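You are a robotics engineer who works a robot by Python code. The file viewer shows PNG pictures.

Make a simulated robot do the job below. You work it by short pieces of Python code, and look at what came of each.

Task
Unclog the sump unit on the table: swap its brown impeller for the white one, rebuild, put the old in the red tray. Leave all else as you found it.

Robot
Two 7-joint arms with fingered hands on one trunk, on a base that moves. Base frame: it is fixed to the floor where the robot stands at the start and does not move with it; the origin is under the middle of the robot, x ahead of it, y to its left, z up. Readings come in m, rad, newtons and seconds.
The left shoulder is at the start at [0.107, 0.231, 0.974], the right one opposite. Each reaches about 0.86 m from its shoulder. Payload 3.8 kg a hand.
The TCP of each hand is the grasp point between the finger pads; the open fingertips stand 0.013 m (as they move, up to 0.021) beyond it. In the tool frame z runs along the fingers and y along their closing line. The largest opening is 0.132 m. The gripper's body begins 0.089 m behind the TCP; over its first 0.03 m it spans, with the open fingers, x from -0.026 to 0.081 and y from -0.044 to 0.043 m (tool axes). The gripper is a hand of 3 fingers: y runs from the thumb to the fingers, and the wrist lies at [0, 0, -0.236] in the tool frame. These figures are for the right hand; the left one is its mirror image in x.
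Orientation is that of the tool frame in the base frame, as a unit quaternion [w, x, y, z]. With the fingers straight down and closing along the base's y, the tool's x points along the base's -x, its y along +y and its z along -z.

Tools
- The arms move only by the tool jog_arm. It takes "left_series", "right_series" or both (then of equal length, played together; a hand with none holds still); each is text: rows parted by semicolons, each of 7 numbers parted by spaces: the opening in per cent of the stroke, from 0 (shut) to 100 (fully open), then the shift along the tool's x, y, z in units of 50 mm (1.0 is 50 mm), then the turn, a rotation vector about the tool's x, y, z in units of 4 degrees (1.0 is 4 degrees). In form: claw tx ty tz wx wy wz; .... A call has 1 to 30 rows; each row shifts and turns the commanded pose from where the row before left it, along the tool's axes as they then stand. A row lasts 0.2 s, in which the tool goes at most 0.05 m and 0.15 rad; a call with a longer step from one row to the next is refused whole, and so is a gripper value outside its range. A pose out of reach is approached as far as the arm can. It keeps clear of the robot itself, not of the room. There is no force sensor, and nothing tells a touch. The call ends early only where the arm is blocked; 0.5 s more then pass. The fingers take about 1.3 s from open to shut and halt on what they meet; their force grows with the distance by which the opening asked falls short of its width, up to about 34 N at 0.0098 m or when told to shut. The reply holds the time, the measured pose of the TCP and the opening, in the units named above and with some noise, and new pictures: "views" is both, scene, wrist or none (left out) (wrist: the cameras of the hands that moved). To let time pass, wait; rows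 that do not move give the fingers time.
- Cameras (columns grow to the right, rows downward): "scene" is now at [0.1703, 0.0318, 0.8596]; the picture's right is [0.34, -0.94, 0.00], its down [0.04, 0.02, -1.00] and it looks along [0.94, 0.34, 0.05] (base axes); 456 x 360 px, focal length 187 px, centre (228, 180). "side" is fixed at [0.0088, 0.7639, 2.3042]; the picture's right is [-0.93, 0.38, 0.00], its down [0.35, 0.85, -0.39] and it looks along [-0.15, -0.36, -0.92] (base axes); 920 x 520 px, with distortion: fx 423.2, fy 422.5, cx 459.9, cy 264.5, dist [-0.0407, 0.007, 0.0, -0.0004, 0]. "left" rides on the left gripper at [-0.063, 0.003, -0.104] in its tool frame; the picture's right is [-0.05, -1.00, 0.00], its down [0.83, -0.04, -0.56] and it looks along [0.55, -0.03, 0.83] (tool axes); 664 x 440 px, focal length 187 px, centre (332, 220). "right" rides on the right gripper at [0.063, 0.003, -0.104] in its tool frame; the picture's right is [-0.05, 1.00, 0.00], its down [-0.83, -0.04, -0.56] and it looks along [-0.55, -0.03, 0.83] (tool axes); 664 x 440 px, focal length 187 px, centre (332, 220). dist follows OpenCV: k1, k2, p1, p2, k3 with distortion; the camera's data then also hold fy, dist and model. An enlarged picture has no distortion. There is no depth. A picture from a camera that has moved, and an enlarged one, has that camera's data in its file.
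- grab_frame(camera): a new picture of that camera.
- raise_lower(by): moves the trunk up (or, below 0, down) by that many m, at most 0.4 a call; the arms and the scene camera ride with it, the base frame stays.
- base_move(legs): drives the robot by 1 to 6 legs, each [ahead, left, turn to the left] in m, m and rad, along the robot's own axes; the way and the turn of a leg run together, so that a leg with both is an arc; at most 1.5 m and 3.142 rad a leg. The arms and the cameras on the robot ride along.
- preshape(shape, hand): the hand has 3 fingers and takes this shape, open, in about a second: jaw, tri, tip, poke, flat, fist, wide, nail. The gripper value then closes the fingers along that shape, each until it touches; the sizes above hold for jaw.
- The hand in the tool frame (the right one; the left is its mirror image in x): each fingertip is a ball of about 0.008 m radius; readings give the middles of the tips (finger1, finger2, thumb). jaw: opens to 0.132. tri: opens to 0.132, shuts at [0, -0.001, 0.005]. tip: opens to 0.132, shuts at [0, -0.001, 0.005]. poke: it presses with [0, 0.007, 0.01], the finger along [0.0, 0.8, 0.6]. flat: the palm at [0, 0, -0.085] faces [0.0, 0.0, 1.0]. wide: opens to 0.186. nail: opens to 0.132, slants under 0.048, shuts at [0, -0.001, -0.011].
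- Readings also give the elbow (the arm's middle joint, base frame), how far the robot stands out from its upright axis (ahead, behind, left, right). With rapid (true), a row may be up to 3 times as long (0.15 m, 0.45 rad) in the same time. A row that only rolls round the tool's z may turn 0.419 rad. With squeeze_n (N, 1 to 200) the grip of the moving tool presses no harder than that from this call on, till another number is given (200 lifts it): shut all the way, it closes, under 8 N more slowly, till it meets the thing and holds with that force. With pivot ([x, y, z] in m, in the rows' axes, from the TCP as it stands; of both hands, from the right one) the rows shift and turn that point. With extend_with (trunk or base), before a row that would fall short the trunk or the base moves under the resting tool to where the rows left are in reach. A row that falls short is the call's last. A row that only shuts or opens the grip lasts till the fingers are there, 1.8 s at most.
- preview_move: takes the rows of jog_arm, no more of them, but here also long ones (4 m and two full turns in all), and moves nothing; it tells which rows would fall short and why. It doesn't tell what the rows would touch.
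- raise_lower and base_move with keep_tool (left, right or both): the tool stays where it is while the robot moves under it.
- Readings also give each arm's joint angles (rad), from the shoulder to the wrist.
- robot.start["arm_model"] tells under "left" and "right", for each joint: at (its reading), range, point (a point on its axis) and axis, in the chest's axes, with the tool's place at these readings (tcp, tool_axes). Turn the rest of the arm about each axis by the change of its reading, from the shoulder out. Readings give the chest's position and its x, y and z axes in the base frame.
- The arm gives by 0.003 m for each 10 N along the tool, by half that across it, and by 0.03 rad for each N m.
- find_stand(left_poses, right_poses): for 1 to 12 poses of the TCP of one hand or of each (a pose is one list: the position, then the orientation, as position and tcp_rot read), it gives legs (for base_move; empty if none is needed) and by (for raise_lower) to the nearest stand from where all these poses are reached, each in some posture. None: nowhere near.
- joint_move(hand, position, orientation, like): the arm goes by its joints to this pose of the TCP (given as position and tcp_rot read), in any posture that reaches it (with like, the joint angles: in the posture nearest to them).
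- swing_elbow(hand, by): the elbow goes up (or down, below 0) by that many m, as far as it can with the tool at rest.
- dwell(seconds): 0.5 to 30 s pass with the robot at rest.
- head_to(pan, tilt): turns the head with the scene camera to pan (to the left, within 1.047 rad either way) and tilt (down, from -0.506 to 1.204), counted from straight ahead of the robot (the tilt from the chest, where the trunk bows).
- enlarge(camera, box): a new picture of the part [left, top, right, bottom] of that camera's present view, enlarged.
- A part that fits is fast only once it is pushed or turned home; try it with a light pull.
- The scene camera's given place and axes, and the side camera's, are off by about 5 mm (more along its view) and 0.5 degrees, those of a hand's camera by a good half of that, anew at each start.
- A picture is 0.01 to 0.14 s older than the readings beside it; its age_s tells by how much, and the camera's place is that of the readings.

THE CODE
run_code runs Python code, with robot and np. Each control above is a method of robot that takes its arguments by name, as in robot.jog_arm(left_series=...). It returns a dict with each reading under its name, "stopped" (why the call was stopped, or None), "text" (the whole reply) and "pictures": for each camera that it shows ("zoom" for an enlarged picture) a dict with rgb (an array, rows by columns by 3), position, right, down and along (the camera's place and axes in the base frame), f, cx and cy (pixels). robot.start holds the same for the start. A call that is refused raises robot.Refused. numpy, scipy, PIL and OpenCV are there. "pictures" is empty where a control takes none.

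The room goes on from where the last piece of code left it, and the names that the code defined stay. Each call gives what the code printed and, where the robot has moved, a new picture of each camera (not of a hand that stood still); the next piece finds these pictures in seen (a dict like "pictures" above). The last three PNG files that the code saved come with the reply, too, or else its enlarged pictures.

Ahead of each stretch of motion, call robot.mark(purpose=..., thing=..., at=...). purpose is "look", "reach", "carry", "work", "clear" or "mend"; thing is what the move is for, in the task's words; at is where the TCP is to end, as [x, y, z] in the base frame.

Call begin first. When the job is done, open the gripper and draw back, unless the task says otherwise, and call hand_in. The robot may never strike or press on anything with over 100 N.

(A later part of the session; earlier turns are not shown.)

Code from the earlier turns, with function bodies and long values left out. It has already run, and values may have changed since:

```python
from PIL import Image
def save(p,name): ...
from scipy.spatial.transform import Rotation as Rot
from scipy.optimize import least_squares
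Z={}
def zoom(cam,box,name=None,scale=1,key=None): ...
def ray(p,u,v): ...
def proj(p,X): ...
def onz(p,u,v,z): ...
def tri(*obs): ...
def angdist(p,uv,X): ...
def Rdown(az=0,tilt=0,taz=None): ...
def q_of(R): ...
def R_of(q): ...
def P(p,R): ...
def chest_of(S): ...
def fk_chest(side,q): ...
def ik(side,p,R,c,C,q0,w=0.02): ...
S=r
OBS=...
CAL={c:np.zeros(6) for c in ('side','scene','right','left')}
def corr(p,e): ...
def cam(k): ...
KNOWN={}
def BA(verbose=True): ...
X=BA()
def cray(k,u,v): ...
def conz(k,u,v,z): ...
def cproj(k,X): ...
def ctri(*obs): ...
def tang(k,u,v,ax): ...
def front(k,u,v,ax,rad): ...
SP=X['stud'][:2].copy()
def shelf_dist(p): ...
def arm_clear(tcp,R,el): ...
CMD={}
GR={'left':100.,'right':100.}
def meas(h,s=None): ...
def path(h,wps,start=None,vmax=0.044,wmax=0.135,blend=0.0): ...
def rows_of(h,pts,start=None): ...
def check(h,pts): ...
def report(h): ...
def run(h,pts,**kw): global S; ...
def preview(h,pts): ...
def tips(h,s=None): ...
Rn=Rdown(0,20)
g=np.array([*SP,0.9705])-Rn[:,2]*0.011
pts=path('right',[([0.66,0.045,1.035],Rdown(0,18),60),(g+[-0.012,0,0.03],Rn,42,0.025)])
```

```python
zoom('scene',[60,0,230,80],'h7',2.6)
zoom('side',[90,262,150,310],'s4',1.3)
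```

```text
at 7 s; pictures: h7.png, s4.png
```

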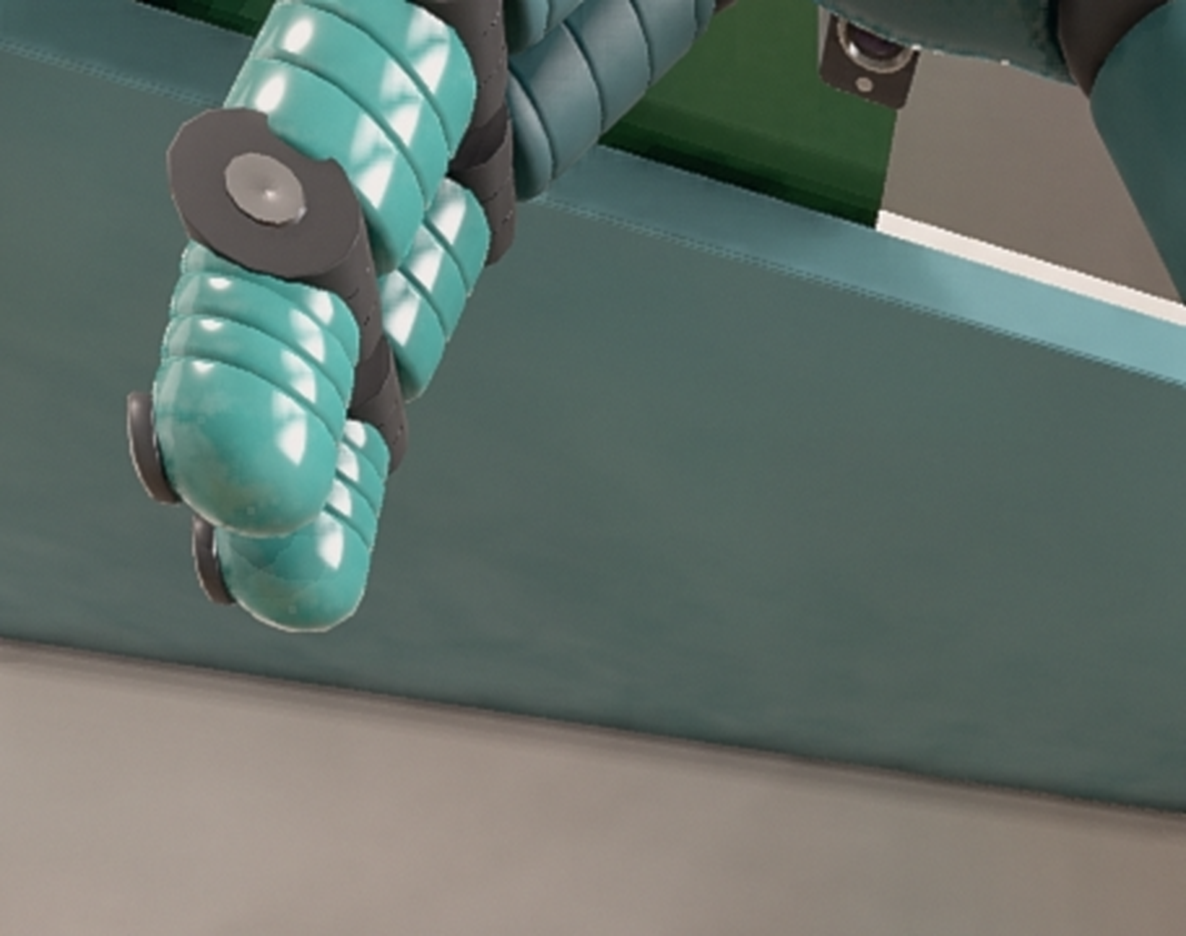

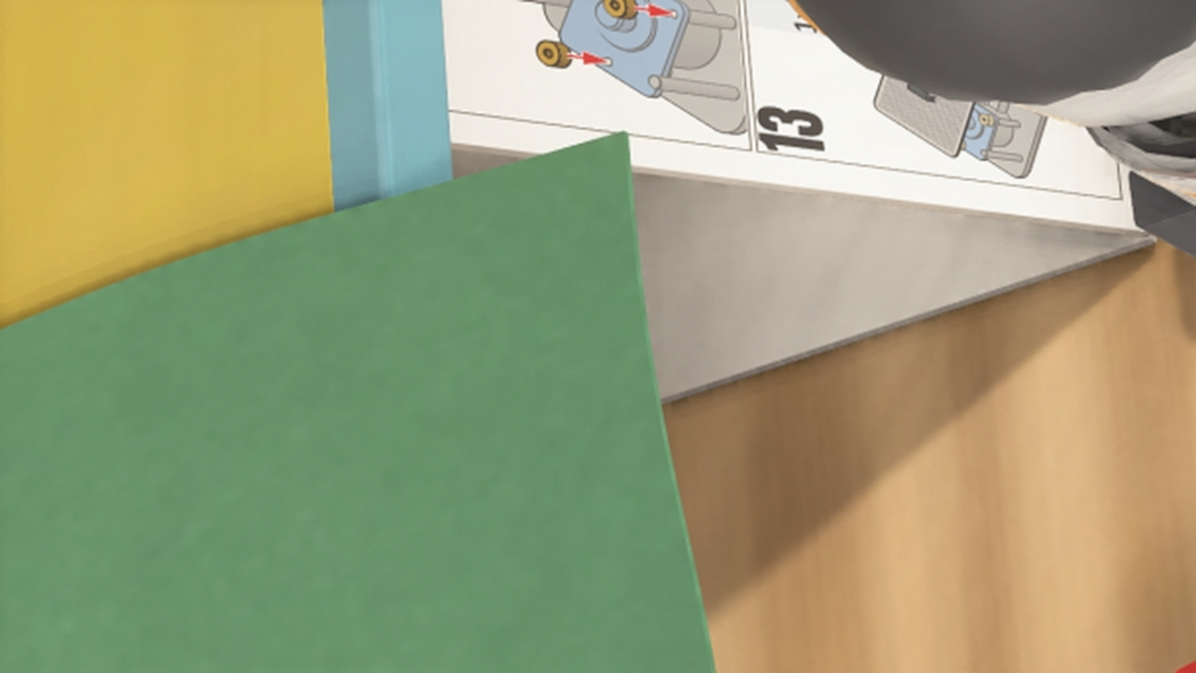

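```python
Z['scene0']=dict(Z['scene0'],cam='scene'); Z['side0']=dict(Z['side0'],cam='side')
def plane(k,a,b):
    o,d1=cray(k,*a); _,d2=cray(k,*b); n=np.cross(d1,d2); n/=np.linalg.norm(n); return n,n@o
for nm,pa,pb in [('bottom',plane('h7',(0,45),(1186,385)),plane('s4',(440,0),(452,180))),('top',plane('h7',(140,0),(1186,325)),plane('s4',(378,0),(388,195)))]:
    for y in (0.0,0.1):
        print(nm,np.linalg.solve(np.array([pa[0],pb[0],[0,1,0]]),[pa[1],pb[1],y]))
print(ctri(('s4',625,131),('scene0',294,36.5)))
T0=tips('right'); print(T0, cproj('h7',T0))
im=Image.fromarray(Z['scene0']['rgb'][20:90,170:310]).resize((1120,560),Image.BICUBIC); im.save('a.png')
```

```text
bottom [0.7383 0.     1.2504]
bottom [0.7397 0.1    1.2504]
top [0.7381 0.     1.267 ]
top [0.7398 0.1    1.2677]
(array([0.6928, 0.0336, 1.2707]), array([0.0001, 0.0001]))
[[ 0.569   0.1278  1.0943]
 [ 0.5938  0.1287  1.0943]
 [ 0.5811 -0.0205  1.0952]] [[ 303.7374  444.5824]
 [ 334.9369  557.5072]
 [1421.458   716.7459]]
at 7 s; pictures: a.png
```

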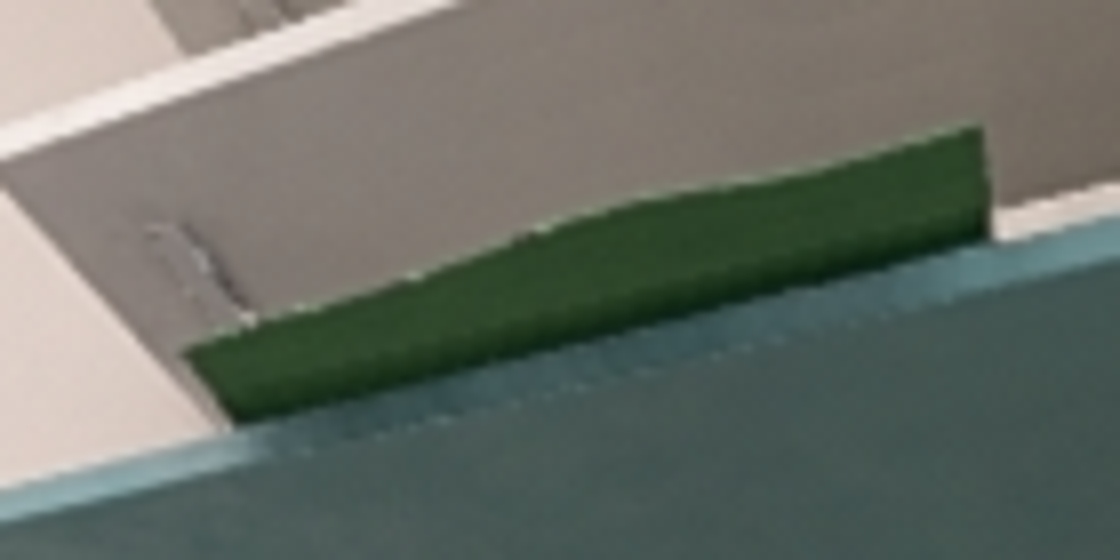

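```python
from PIL import ImageDraw
def draw(k,pts=(),rad=None,name=None,circles=(),col=(255,0,255)):
    p=cam(k); im=Image.fromarray(Z[k]['rgb']).copy(); d=ImageDraw.Draw(im)
    for Xp in np.atleast_2d(pts) if len(pts) else []:
        u,v=proj(p,Xp); d.line([u-6,v,u+6,v],fill=col); d.line([u,v-6,u,v+6],fill=col)
        if rad:
            a=Xp-p['position']; a/=np.linalg.norm(a); e1=np.cross(a,[0,0,1.]); e1/=np.linalg.norm(e1); e2=np.cross(a,e1)
            t=np.linspace(0,2*np.pi,60)[:,None]; d.line([tuple(x) for x in proj(p,Xp+rad*(np.cos(t)*e1+np.sin(t)*e2))],fill=col)
    for c_,r_ in circles:
        t=np.linspace(0,2*np.pi,90); d.line([tuple(x) for x in proj(p,np.array(c_)+r_*np.c_[np.cos(t),np.sin(t),0*t])],fill=(0,255,0))
    im.save((name or k)+'.png')
zoom('scene',[70,30,290,130],'h8',3); draw('h8',T0,0.008)
zoom('right',[180,160,500,280],'r4',2.2); draw('r4',T0,0.008)
```

```text
at 7 s; pictures: h8.png, r4.png
```

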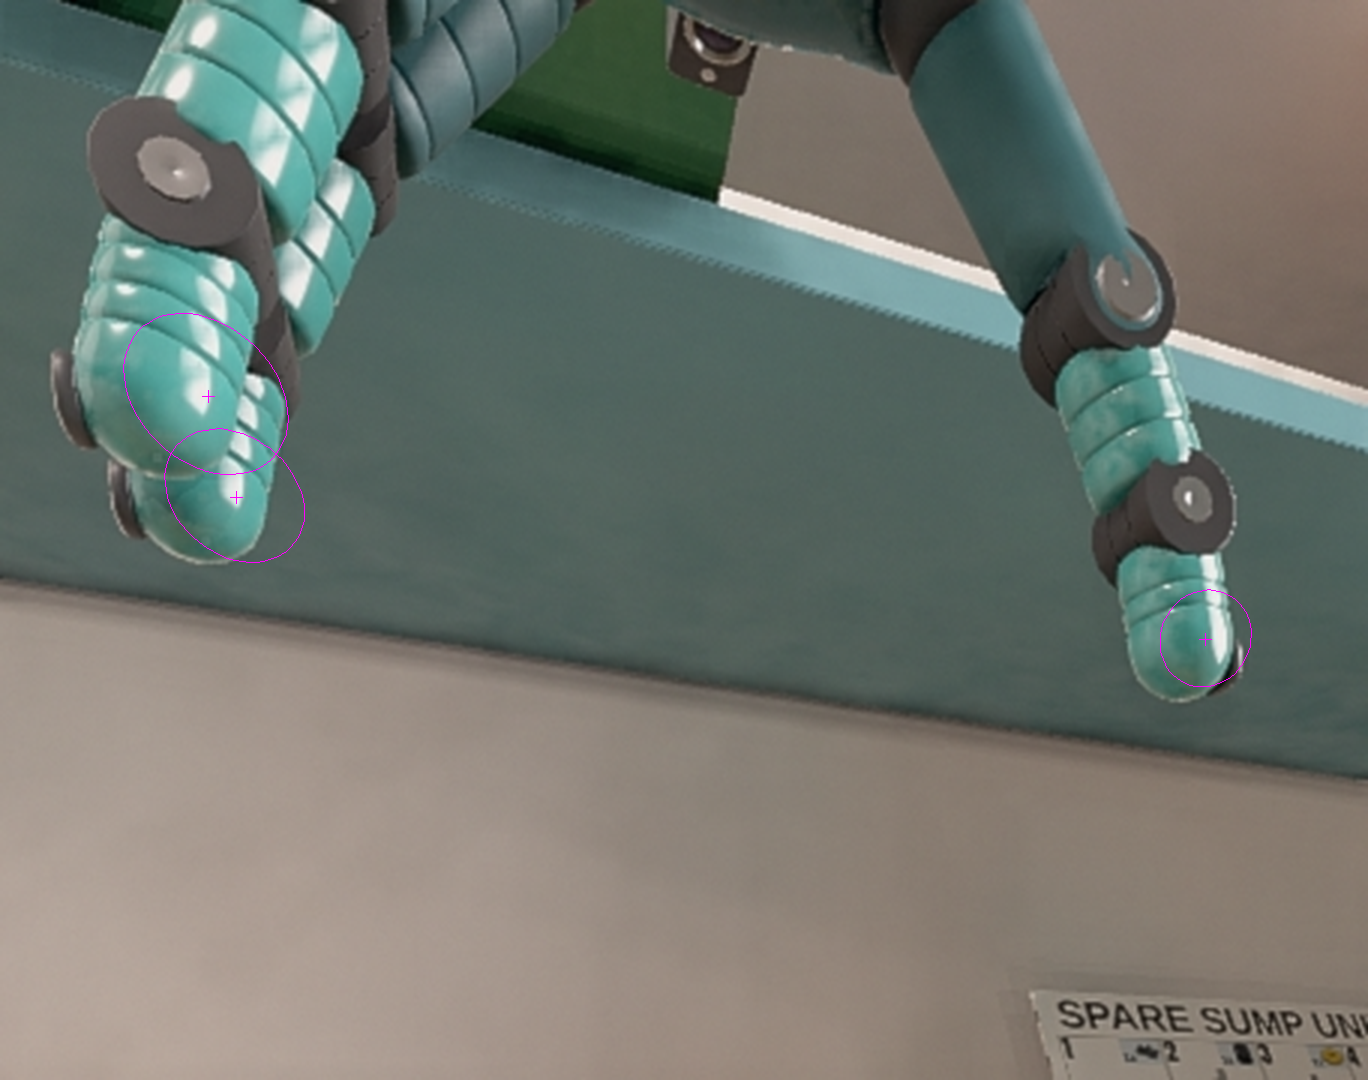

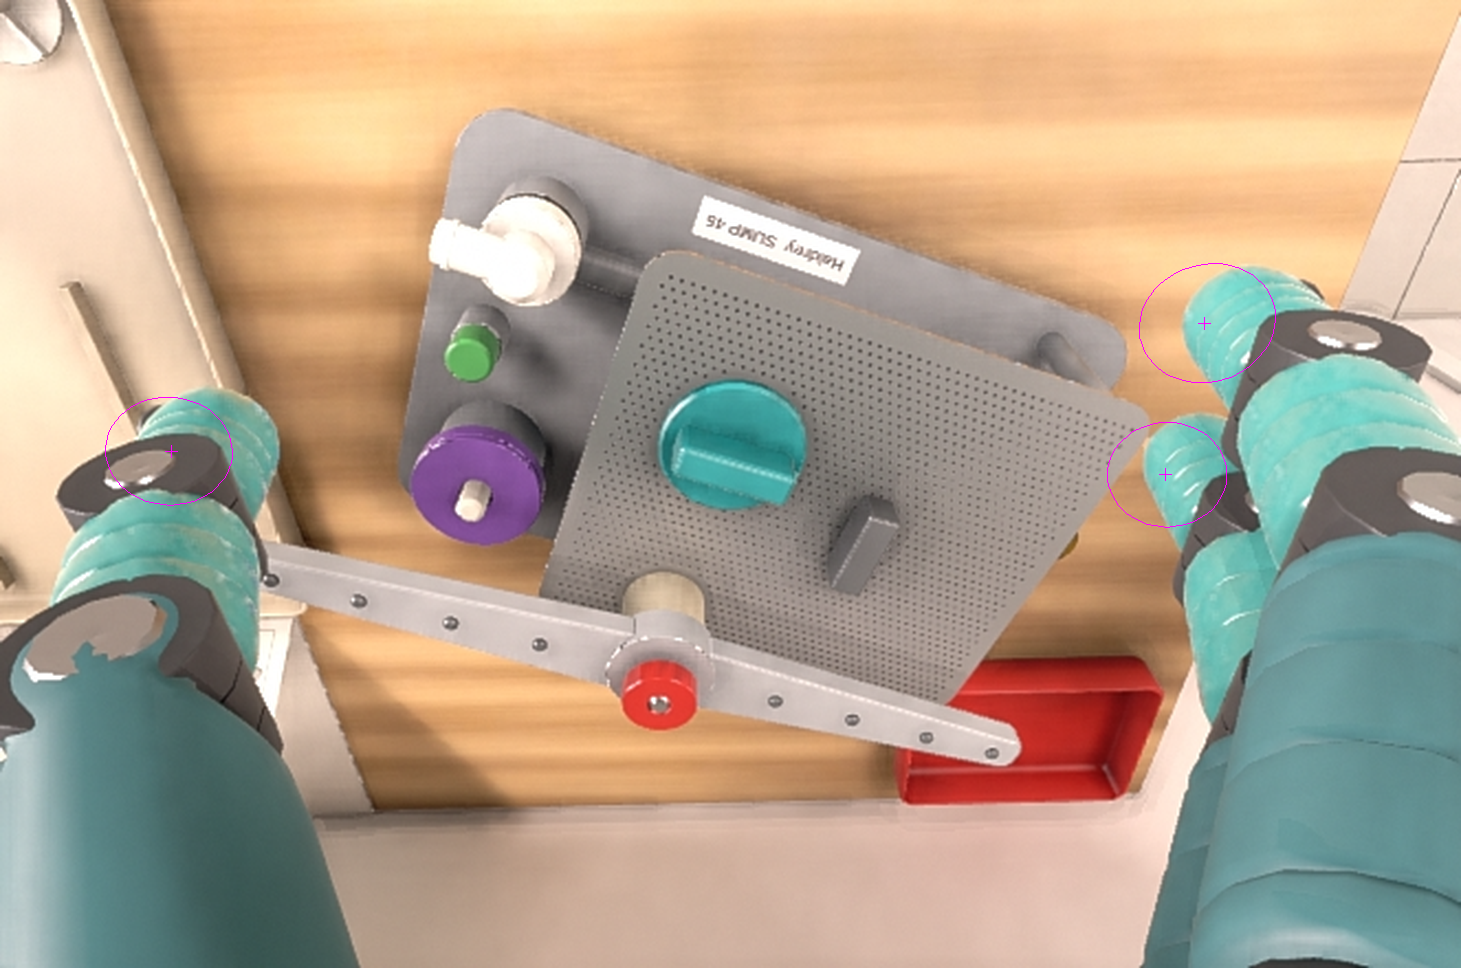

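```python
def shelf_dist(p):
    xe=0.738+0.016*p[1]
    d1=np.hypot(max(xe-p[0],0),max(1.25-p[2],0,p[2]-1.27))
    d2=np.sqrt(max(0.690-p[0],0)**2+max(0.028-p[1],0,p[1]-0.36)**2+max(1.268-p[2],0,p[2]-1.29)**2)
    d3=np.hypot(max(xe+0.03-p[0],0),max(1.27-p[2],0))
    return min(d1,d2,d3)
Rn=Rdown(20,18)
g=np.array([SP[0],SP[1]-0.004,0.9705])-Rn[:,2]*0.011
pre=g+np.array([-0.012,-0.003,0.018])
pts=path('right',[([0.67,0.035,1.025],Rdown(12,16),62),(pre+[-0.035,0,0.004],Rn,48,0.03),(pre,Rn,44,0.02)])
check('right',pts)
robot.mark(purpose='reach',thing='red nut of the sump unit',at=g.tolist())
run('right',pts)
print(tips('right'))
def zat(camname,Xp,half,name,scale=None,aspect=None):
    """enlarge round a base-frame point; half = half width in px of the raw picture"""
    p=dict(robot.grab_frame(camera=camname)['pictures'][camname],cam=camname)
    u,v=proj(cam(p),Xp); H,W=p['rgb'].shape[:2]; hv=half*H/W
    u=min(max(u,half),W-half); v=min(max(v,hv),H-hv)
    return zoom(camname,[u-half,v-hv,u+half,v+hv],name,scale or {'scene':2.6,'side':1.4}.get(camname,2))
zat('right',[*SP,0.965],110,'r5'); draw('r5',tips('right'),0.008,circles=[([*SP,0.9744],0.015)])
zat('scene',[*SP,0.965],45,'h9'); draw('h9',tips('right'),0.008,circles=[([*SP,0.9744],0.015)])
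zoom('right',[130,20,560,330],'r6',2.2)
```

```text
rows 7 shelf clearance 0.015 at row 6 ik err 0.0000 q [ 2.19  1.15 -1.46  1.87  1.67 -1.33 -0.7 ] elbow [ 0.551 -0.264  1.224]
right t 8.6 pos [0.7581 0.0262 0.9975] meas-cmd mm [ 0.1  0.  -1.5] rot deg [0.13 0.38 0.09] w 0.0588 stopped None
   tips [[0.0124, 0.0365, 0.0047], [-0.0125, 0.0367, 0.0049], [-0.0007, -0.0394, 0.0048]] elbow [0.5508, -0.2621, 1.2244] clear 0.016 q [2.194, 1.145, -1.466, 1.862, 1.676, -1.326, -0.707]
[[ 0.7358  0.0569  0.9894]
 [ 0.7581  0.0653  0.9968]
 [ 0.7736 -0.0101  0.993 ]]
at 9 s; pictures: scene, right, side, r5.png, h9.png, r6.png
```

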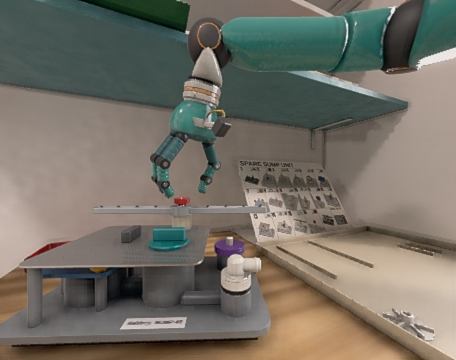

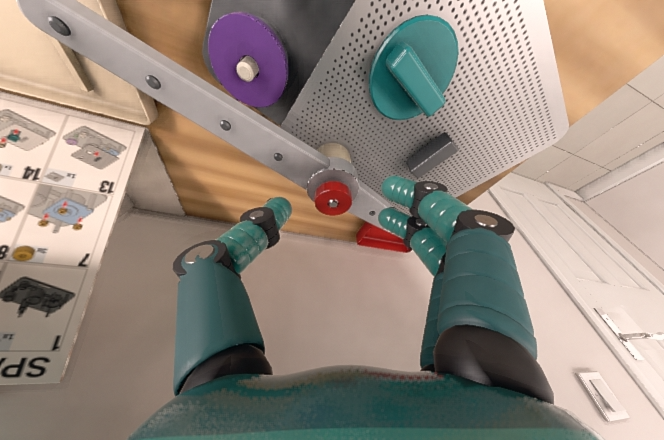

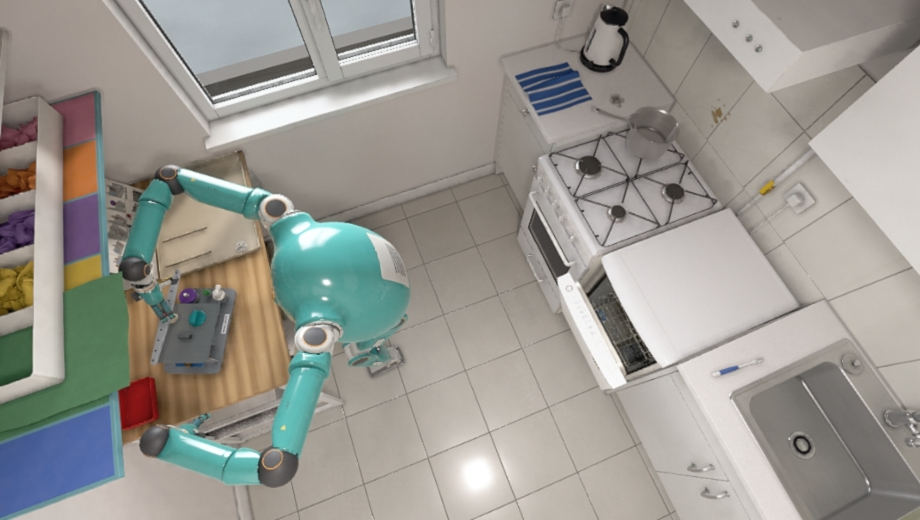

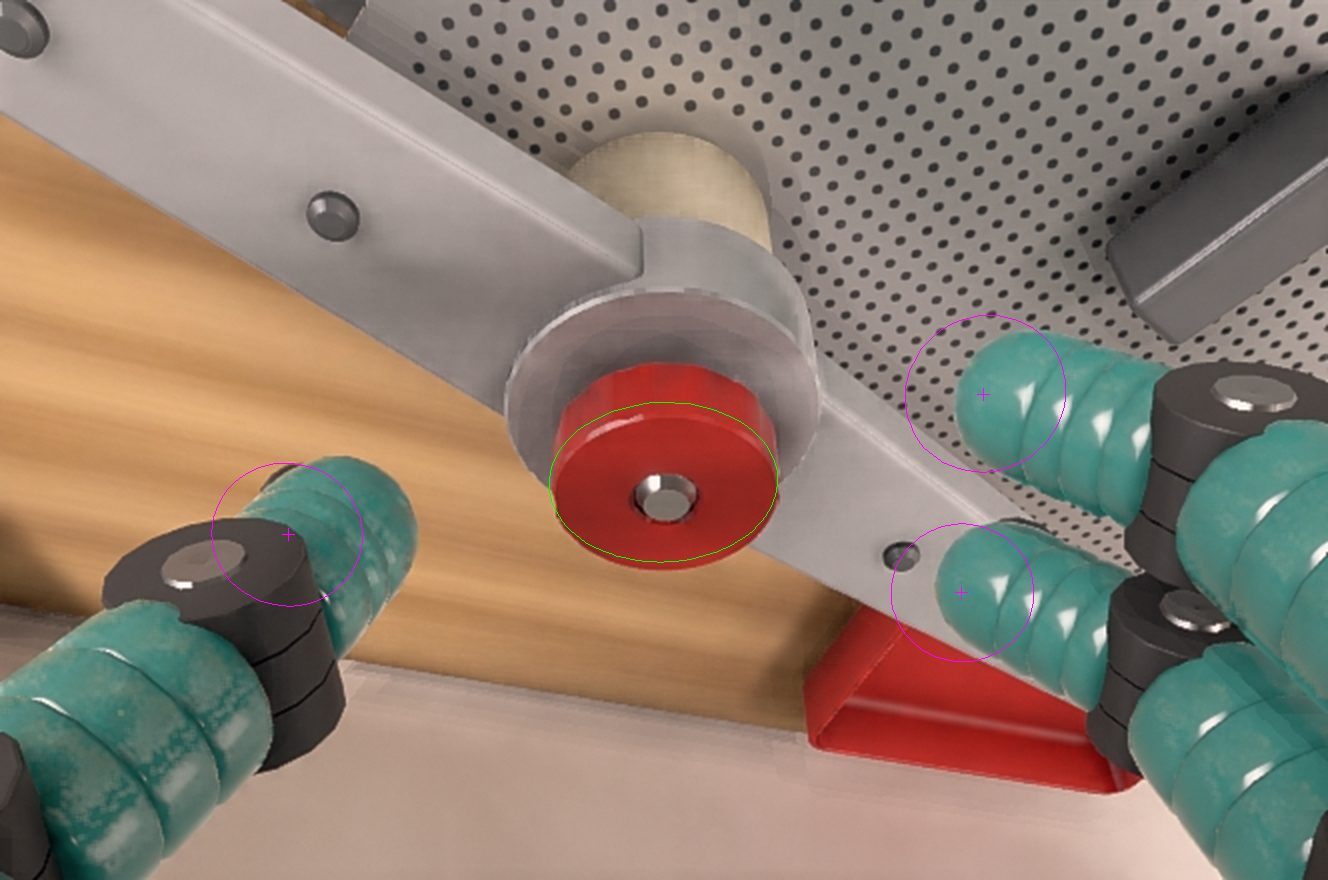

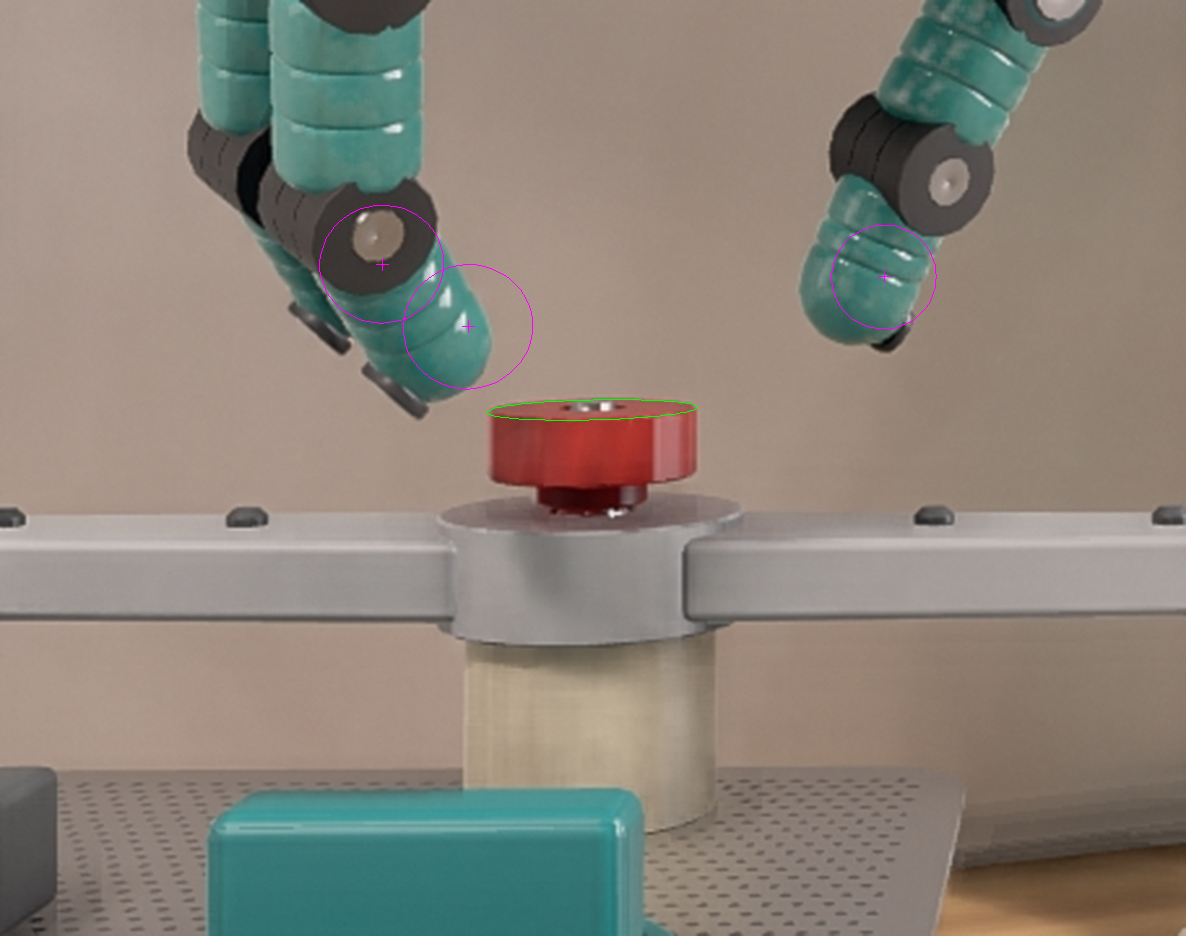

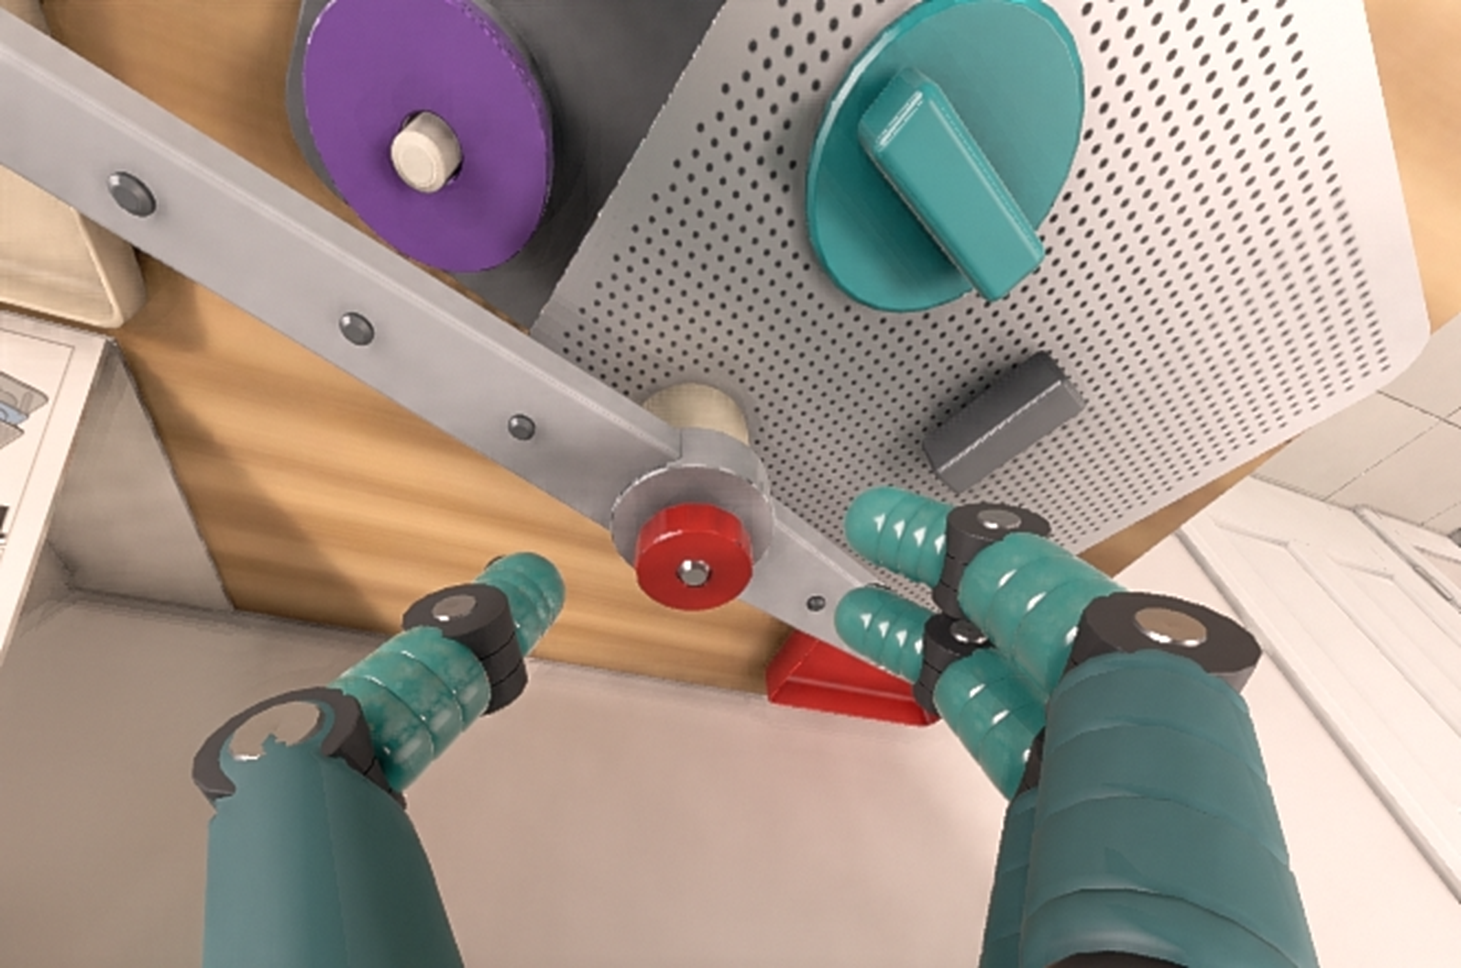

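```python
OBS['r6']=dict(h2=(129,193),h3=(355,328),h4=(521,426),h5=(816,603),stud=(694,574),fl=(418,157))
OBS['r5']=dict(h4=(332,218),h5=(901,556),stud=(666,503),h3=(20,31))
OBS['h9']=dict(stud=(594,404),h5=(247,512),h4=(934,510))
print('landmarks only'); X=BA()
T1=tips('right')
OBS['r5'].update(f1b=(1030,404),f2b=(1001,587),thb=(343,529)); OBS['h9'].update(f1b=(433,343),thb=(855,291))
OBS['h8']=dict(f1a=(158,400),f2a=(201,499),tha=(1180,650)); OBS['r4']=dict(f1a=(1249,326),f2a=(1202,466),tha=(208,451),stud=(659,705),h1=(270,579),h8=(992,753),l1=(692,236),l3=(860,252))
for n,t in zip(('f1a','f2a','tha'),T0): KNOWN[n]=(t,0.001)
for n,t in zip(('f1b','f2b','thb'),T1): KNOWN[n]=(t,0.001)
X=BA()
for n in KNOWN: print(n,(X[n]-KNOWN[n][0])*1000)
```

```text
landmarks only
rms 0.6629358453636118
side [-0.0004 -0.0002  0.003   0.0016  0.0008  0.0005] [0.0028 0.0028 0.0041 0.0022 0.0024 0.0024]
scene [ 0.     -0.0019  0.0034 -0.0015  0.0019 -0.0004] [0.0016 0.0021 0.0016 0.0028 0.0019 0.0022]
right [-0.0002 -0.0018 -0.0002 -0.0044  0.0011  0.0002] [0.0014 0.0018 0.0016 0.0019 0.0019 0.0018]
left [ 0. -0. -0.  0. -0.  0.] [0.0018 0.0018 0.003  0.003  0.003  0.003 ]
s0 [-0.     -0.      0.      0.0001  0.      0.    ]
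r0 [ 0.      0.0001 -0.     -0.0004  0.0004  0.0007]
h0 [ 0.0001  0.      0.     -0.0003  0.     -0.0002]
h3 [-0.      0.     -0.0001 -0.0001 -0.      0.0001]
h5 [-0.     -0.0001  0.0001  0.0006  0.      0.0002]
r2 [-0.     -0.0001 -0.0001  0.0001 -0.0003 -0.0007]
r6 [ 0.      0.0001  0.0004 -0.0002  0.0001 -0.    ]
r5 [-0.     -0.0001 -0.0002  0.0002 -0.      0.    ]
h9 [ 0.      0.     -0.     -0.0001  0.     -0.0001]
el [ 0.6217 -0.008   0.9122] [0.0016 0.0015 0.002 ]
fl [ 0.7277 -0.0474  0.902 ] [0.0016 0.0015 0.0021]
gr [ 0.6664 -0.0402  0.8824] [0.0017 0.0015 0.0021]
h1 [ 0.7161 -0.107   0.9592] [0.0016 0.0016 0.0021]
h2 [ 0.7279 -0.0775  0.9592] [0.0016 0.0015 0.0021]
h3 [ 0.7411 -0.0448  0.9592] [0.0015 0.0015 0.002 ]
h4 [ 0.7538 -0.0124  0.9595] [0.0015 0.0015 0.002 ]
h5 [0.7909 0.0802 0.9598] [0.0015 0.0015 0.002 ]
h6 [0.8045 0.1128 0.9596] [0.0016 0.0015 0.002 ]
h7 [0.8173 0.1452 0.9599] [0.0016 0.0015 0.002 ]
h8 [0.829  0.1747 0.9601] [0.0016 0.0015 0.002 ]
l1 [0.6298 0.0541 0.8468] [0.0016 0.0015 0.0021]
l2 [0.6155 0.0597 0.8465] [0.0016 0.0015 0.0021]
l3 [0.6414 0.1248 0.8465] [0.0016 0.0015 0.0021]
l4 [0.6554 0.1191 0.8473] [0.0017 0.0015 0.0021]
stud [0.7726 0.0339 0.9757] [0.0015 0.0015 0.002 ]
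rms 0.7064288810152378
side [-0.0003 -0.0005  0.0013  0.0028 -0.      0.0023] [0.0028 0.0029 0.0037 0.0021 0.0021 0.0023]
scene [ 0.0031 -0.0035  0.0051 -0.0009  0.0031 -0.0017] [0.0007 0.0009 0.0009 0.0025 0.0016 0.0019]
right [-0.0048 -0.0007 -0.0009 -0.0065  0.0019 -0.0003] [0.0006 0.0006 0.0007 0.0016 0.0017 0.0017]
left [ 0. -0. -0. -0. -0. -0.] [0.0018 0.0018 0.003  0.003  0.003  0.003 ]
s0 [-0.     -0.      0.      0.0001 -0.      0.0001]
r0 [ 0.      0.0001  0.     -0.0001  0.0001  0.0008]
h0 [ 0.0001  0.0001  0.     -0.0007  0.0002 -0.0004]
h3 [ 0.      0.     -0.0001 -0.     -0.     -0.    ]
h5 [-0.0001 -0.      0.0005  0.0004 -0.0001  0.0003]
r2 [ 0.      0.0001 -0.0001 -0.0004 -0.     -0.0004]
r6 [ 0.      0.      0.0001 -0.0001 -0.      0.    ]
r5 [-0.0001 -0.0003 -0.0002  0.0002 -0.     -0.0002]
h9 [-0.0001 -0.     -0.     -0.0002 -0.0001 -0.0001]
h8 [ 0.0001 -0.0001 -0.0002  0.0003  0.0002  0.0001]
r4 [ 0.      0.0001  0.0002  0.      0.0002 -0.0001]
el [ 0.6229 -0.0122  0.9136] [0.0009 0.0006 0.0006]
f1a [0.5693 0.1291 1.0949] [0.0006 0.0006 0.0006]
f1b [0.7365 0.0572 0.9895] [0.0006 0.0005 0.0005]
f2a [0.5924 0.1289 1.0947] [0.0006 0.0006 0.0005]
f2b [0.7578 0.065  0.9963] [0.0008 0.0007 0.0008]
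fl [ 0.7293 -0.0519  0.9034] [0.0008 0.0006 0.0007]
gr [ 0.6677 -0.0445  0.8838] [0.0009 0.0006 0.0007]
h1 [ 0.7171 -0.1114  0.9608] [0.0009 0.0007 0.0007]
h2 [ 0.7294 -0.0819  0.9607] [0.0007 0.0006 0.0007]
h3 [ 0.7426 -0.0492  0.9607] [0.0007 0.0006 0.0007]
h4 [ 0.7552 -0.0168  0.9611] [0.0007 0.0006 0.0006]
h5 [0.7926 0.0761 0.9611] [0.0007 0.0006 0.0006]
h6 [0.8062 0.1087 0.9609] [0.0009 0.0006 0.0007]
h7 [0.8191 0.1412 0.9612] [0.0009 0.0006 0.0007]
h8 [0.8308 0.1707 0.9613] [0.001  0.0006 0.0007]
l1 [0.6315 0.0499 0.8477] [0.0008 0.0006 0.0007]
l2 [0.6169 0.0555 0.8474] [0.0008 0.0006 0.0007]
l3 [0.6431 0.1208 0.8473] [0.0008 0.0006 0.0008]
l4 [0.657  0.115  0.8482] [0.001  0.0007 0.0008]
stud [0.7742 0.0296 0.9772] [0.0007 0.0005 0.0006]
tha [ 0.5817 -0.0204  1.0953] [0.0006 0.0006 0.0005]
thb [ 0.7725 -0.0095  0.9929] [0.0008 0.0005 0.0006]
f1a [0.3403 1.2848 0.6286]
f2a [-1.3101  0.2098  0.3973]
tha [0.5172 0.1291 0.111 ]
f1b [0.6905 0.2701 0.0703]
f2b [-0.2783 -0.2261 -0.5379]
thb [-1.0731  0.51   -0.0219]
at 9 s; pictures: none, as the robot has not moved
```

```python
SP=X['stud'][:2].copy()
BIAS={'right':np.array([0,0,-0.0015]),'left':np.zeros(3)}
def tcp_for(center,R,off=(0,0.0005,0.005)): return np.array(center,float)-R@np.array(off)
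g=tcp_for([*SP,0.9723],Rn)-BIAS['right']
pts=path('right',[(g+[-0.002,0,0.008],Rn,38,0.012),(g,Rn,36,0.005)])
check('right',pts); run('right',pts); print(tips('right'))
zat('scene',[*SP,0.965],38,'a'); draw('a',tips('right'),0.008,circles=[([*SP,0.9761],0.015)])
run('right',[(g,Rn,0)],squeeze_n=12); print(tips('right'))
zat('scene',[*SP,0.965],38,'b'); zat('right',[*SP,0.965],70,'c')
```

```text
rows 4 shelf clearance 0.016 at row 1 ik err 0.0001 q [ 2.16  1.12 -1.49  1.82  1.64 -1.29 -0.72] elbow [ 0.559 -0.257  1.214]
right t 9.8 pos [0.7736 0.0282 0.9788] meas-cmd mm [ 0.7 -0.4  0.2] rot deg [0.13 0.38 0.09] w 0.0471 stopped None
   tips [[0.0121, 0.032, 0.0054], [-0.0123, 0.0315, 0.0047], [0.0001, -0.0325, 0.0049]] elbow [0.5589, -0.2553, 1.2132] clear 0.019 q [2.155, 1.114, -1.477, 1.819, 1.641, -1.297, -0.724]
[[ 0.7533  0.0549  0.9701]
 [ 0.7751  0.0623  0.9782]
 [ 0.7861 -0.0018  0.974 ]]
right t 11.3 pos [0.7735 0.0283 0.979 ] meas-cmd mm [ 0.6 -0.3  0.4] rot deg [0.15 0.27 0.09] w 0.0229 stopped None
   tips [[0.0117, 0.0179, 0.0058], [-0.0116, 0.0177, 0.0049], [0.0001, -0.0208, 0.0043]] elbow [0.5589, -0.2553, 1.2132] clear 0.019 q [2.155, 1.114, -1.477, 1.819, 1.641, -1.297, -0.723]
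[[0.7585 0.0419 0.97  ]
 [0.7792 0.0492 0.978 ]
 [0.7818 0.0092 0.9748]]
at 11 s; pictures: scene, right, side, a.png, b.png, c.png
```

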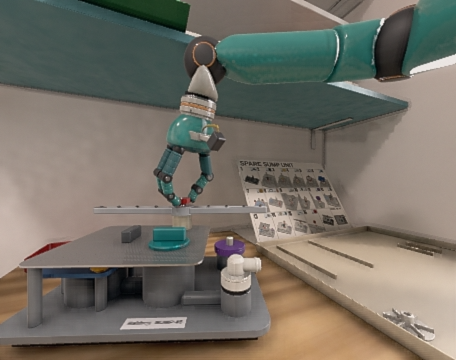

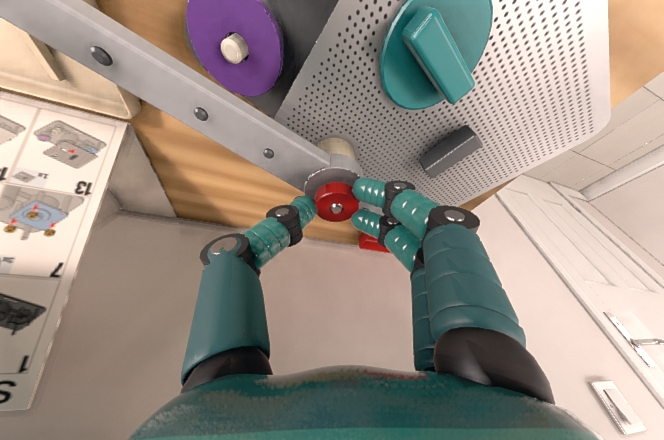

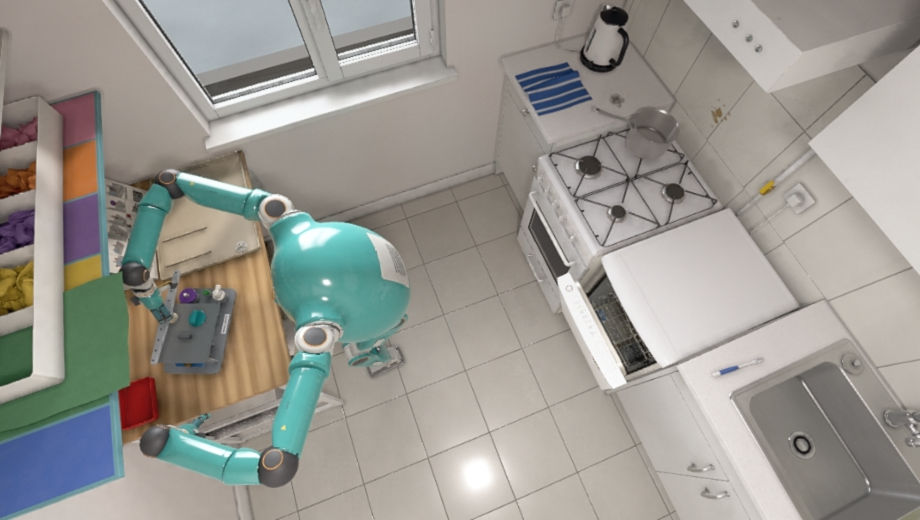

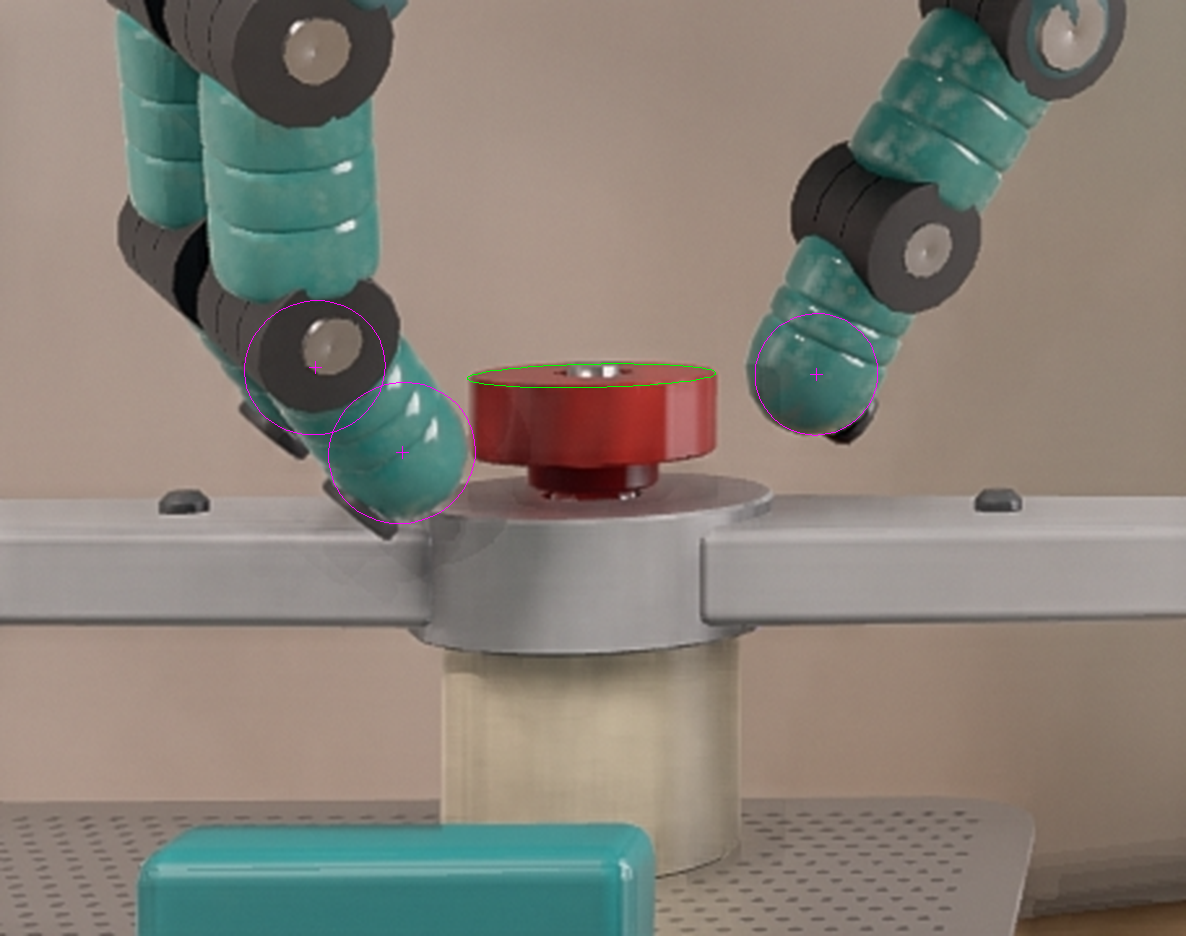

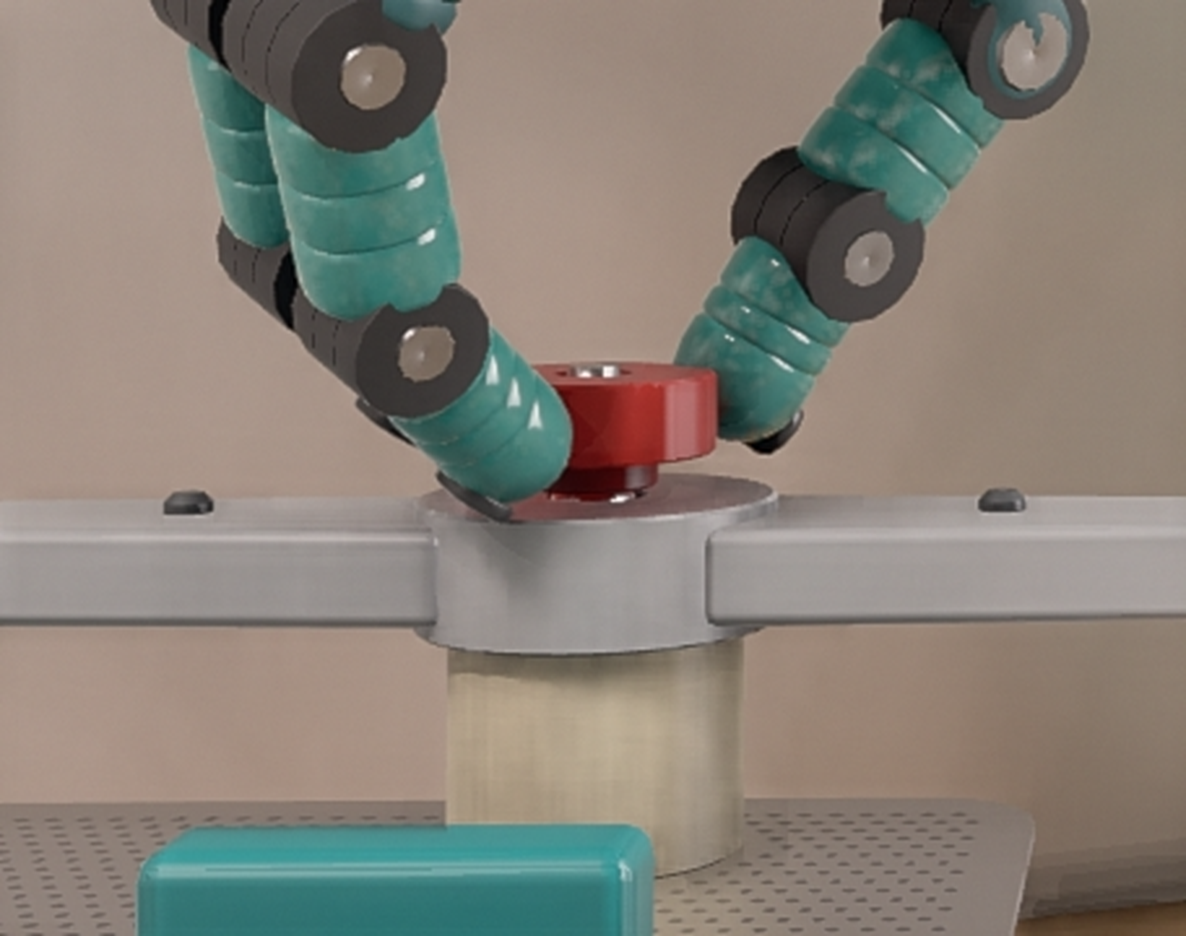

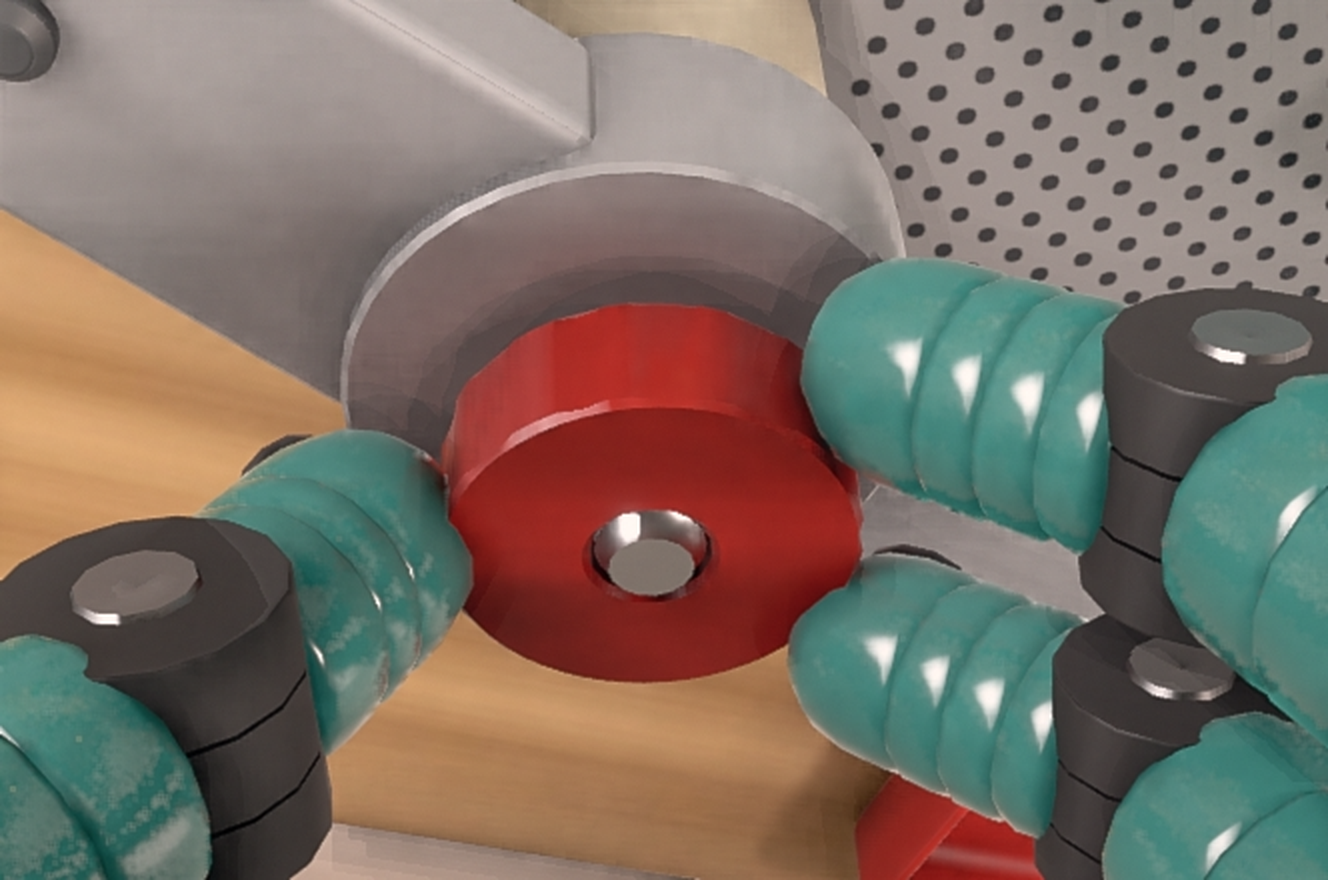

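```python
REC={'rednut':dict(grasp_cmd=(g.copy(),Rn.copy()),grasp_meas=meas('right'))}
robot.mark(purpose='work',thing='red nut of the sump unit',at=(g+[0,0,0.02]).tolist())
run('right',path('right',[(g+[0,0,0.005],Rn,0,0.0025)])); print(tips('right'))
zat('scene',[*SP,0.965],38,'b'); zat('right',[*SP,0.97],70,'c')
```

```text
right t 12.2 pos [0.7737 0.0296 0.9818] meas-cmd mm [ 0.8  1.  -1.8] rot deg [0.04 0.25 0.07] w 0.0215 stopped None
   tips [[0.0117, 0.0179, 0.0058], [-0.0118, 0.0169, 0.0053], [0.0001, -0.0208, 0.0043]] elbow [0.5589, -0.2553, 1.2132] clear 0.017 q [2.159, 1.115, -1.473, 1.815, 1.648, -1.302, -0.73]
[[0.7587 0.0432 0.9727]
 [0.78   0.0499 0.9804]
 [0.782  0.0105 0.9776]]
at 12 s; pictures: scene, side, b.png, c.png
```

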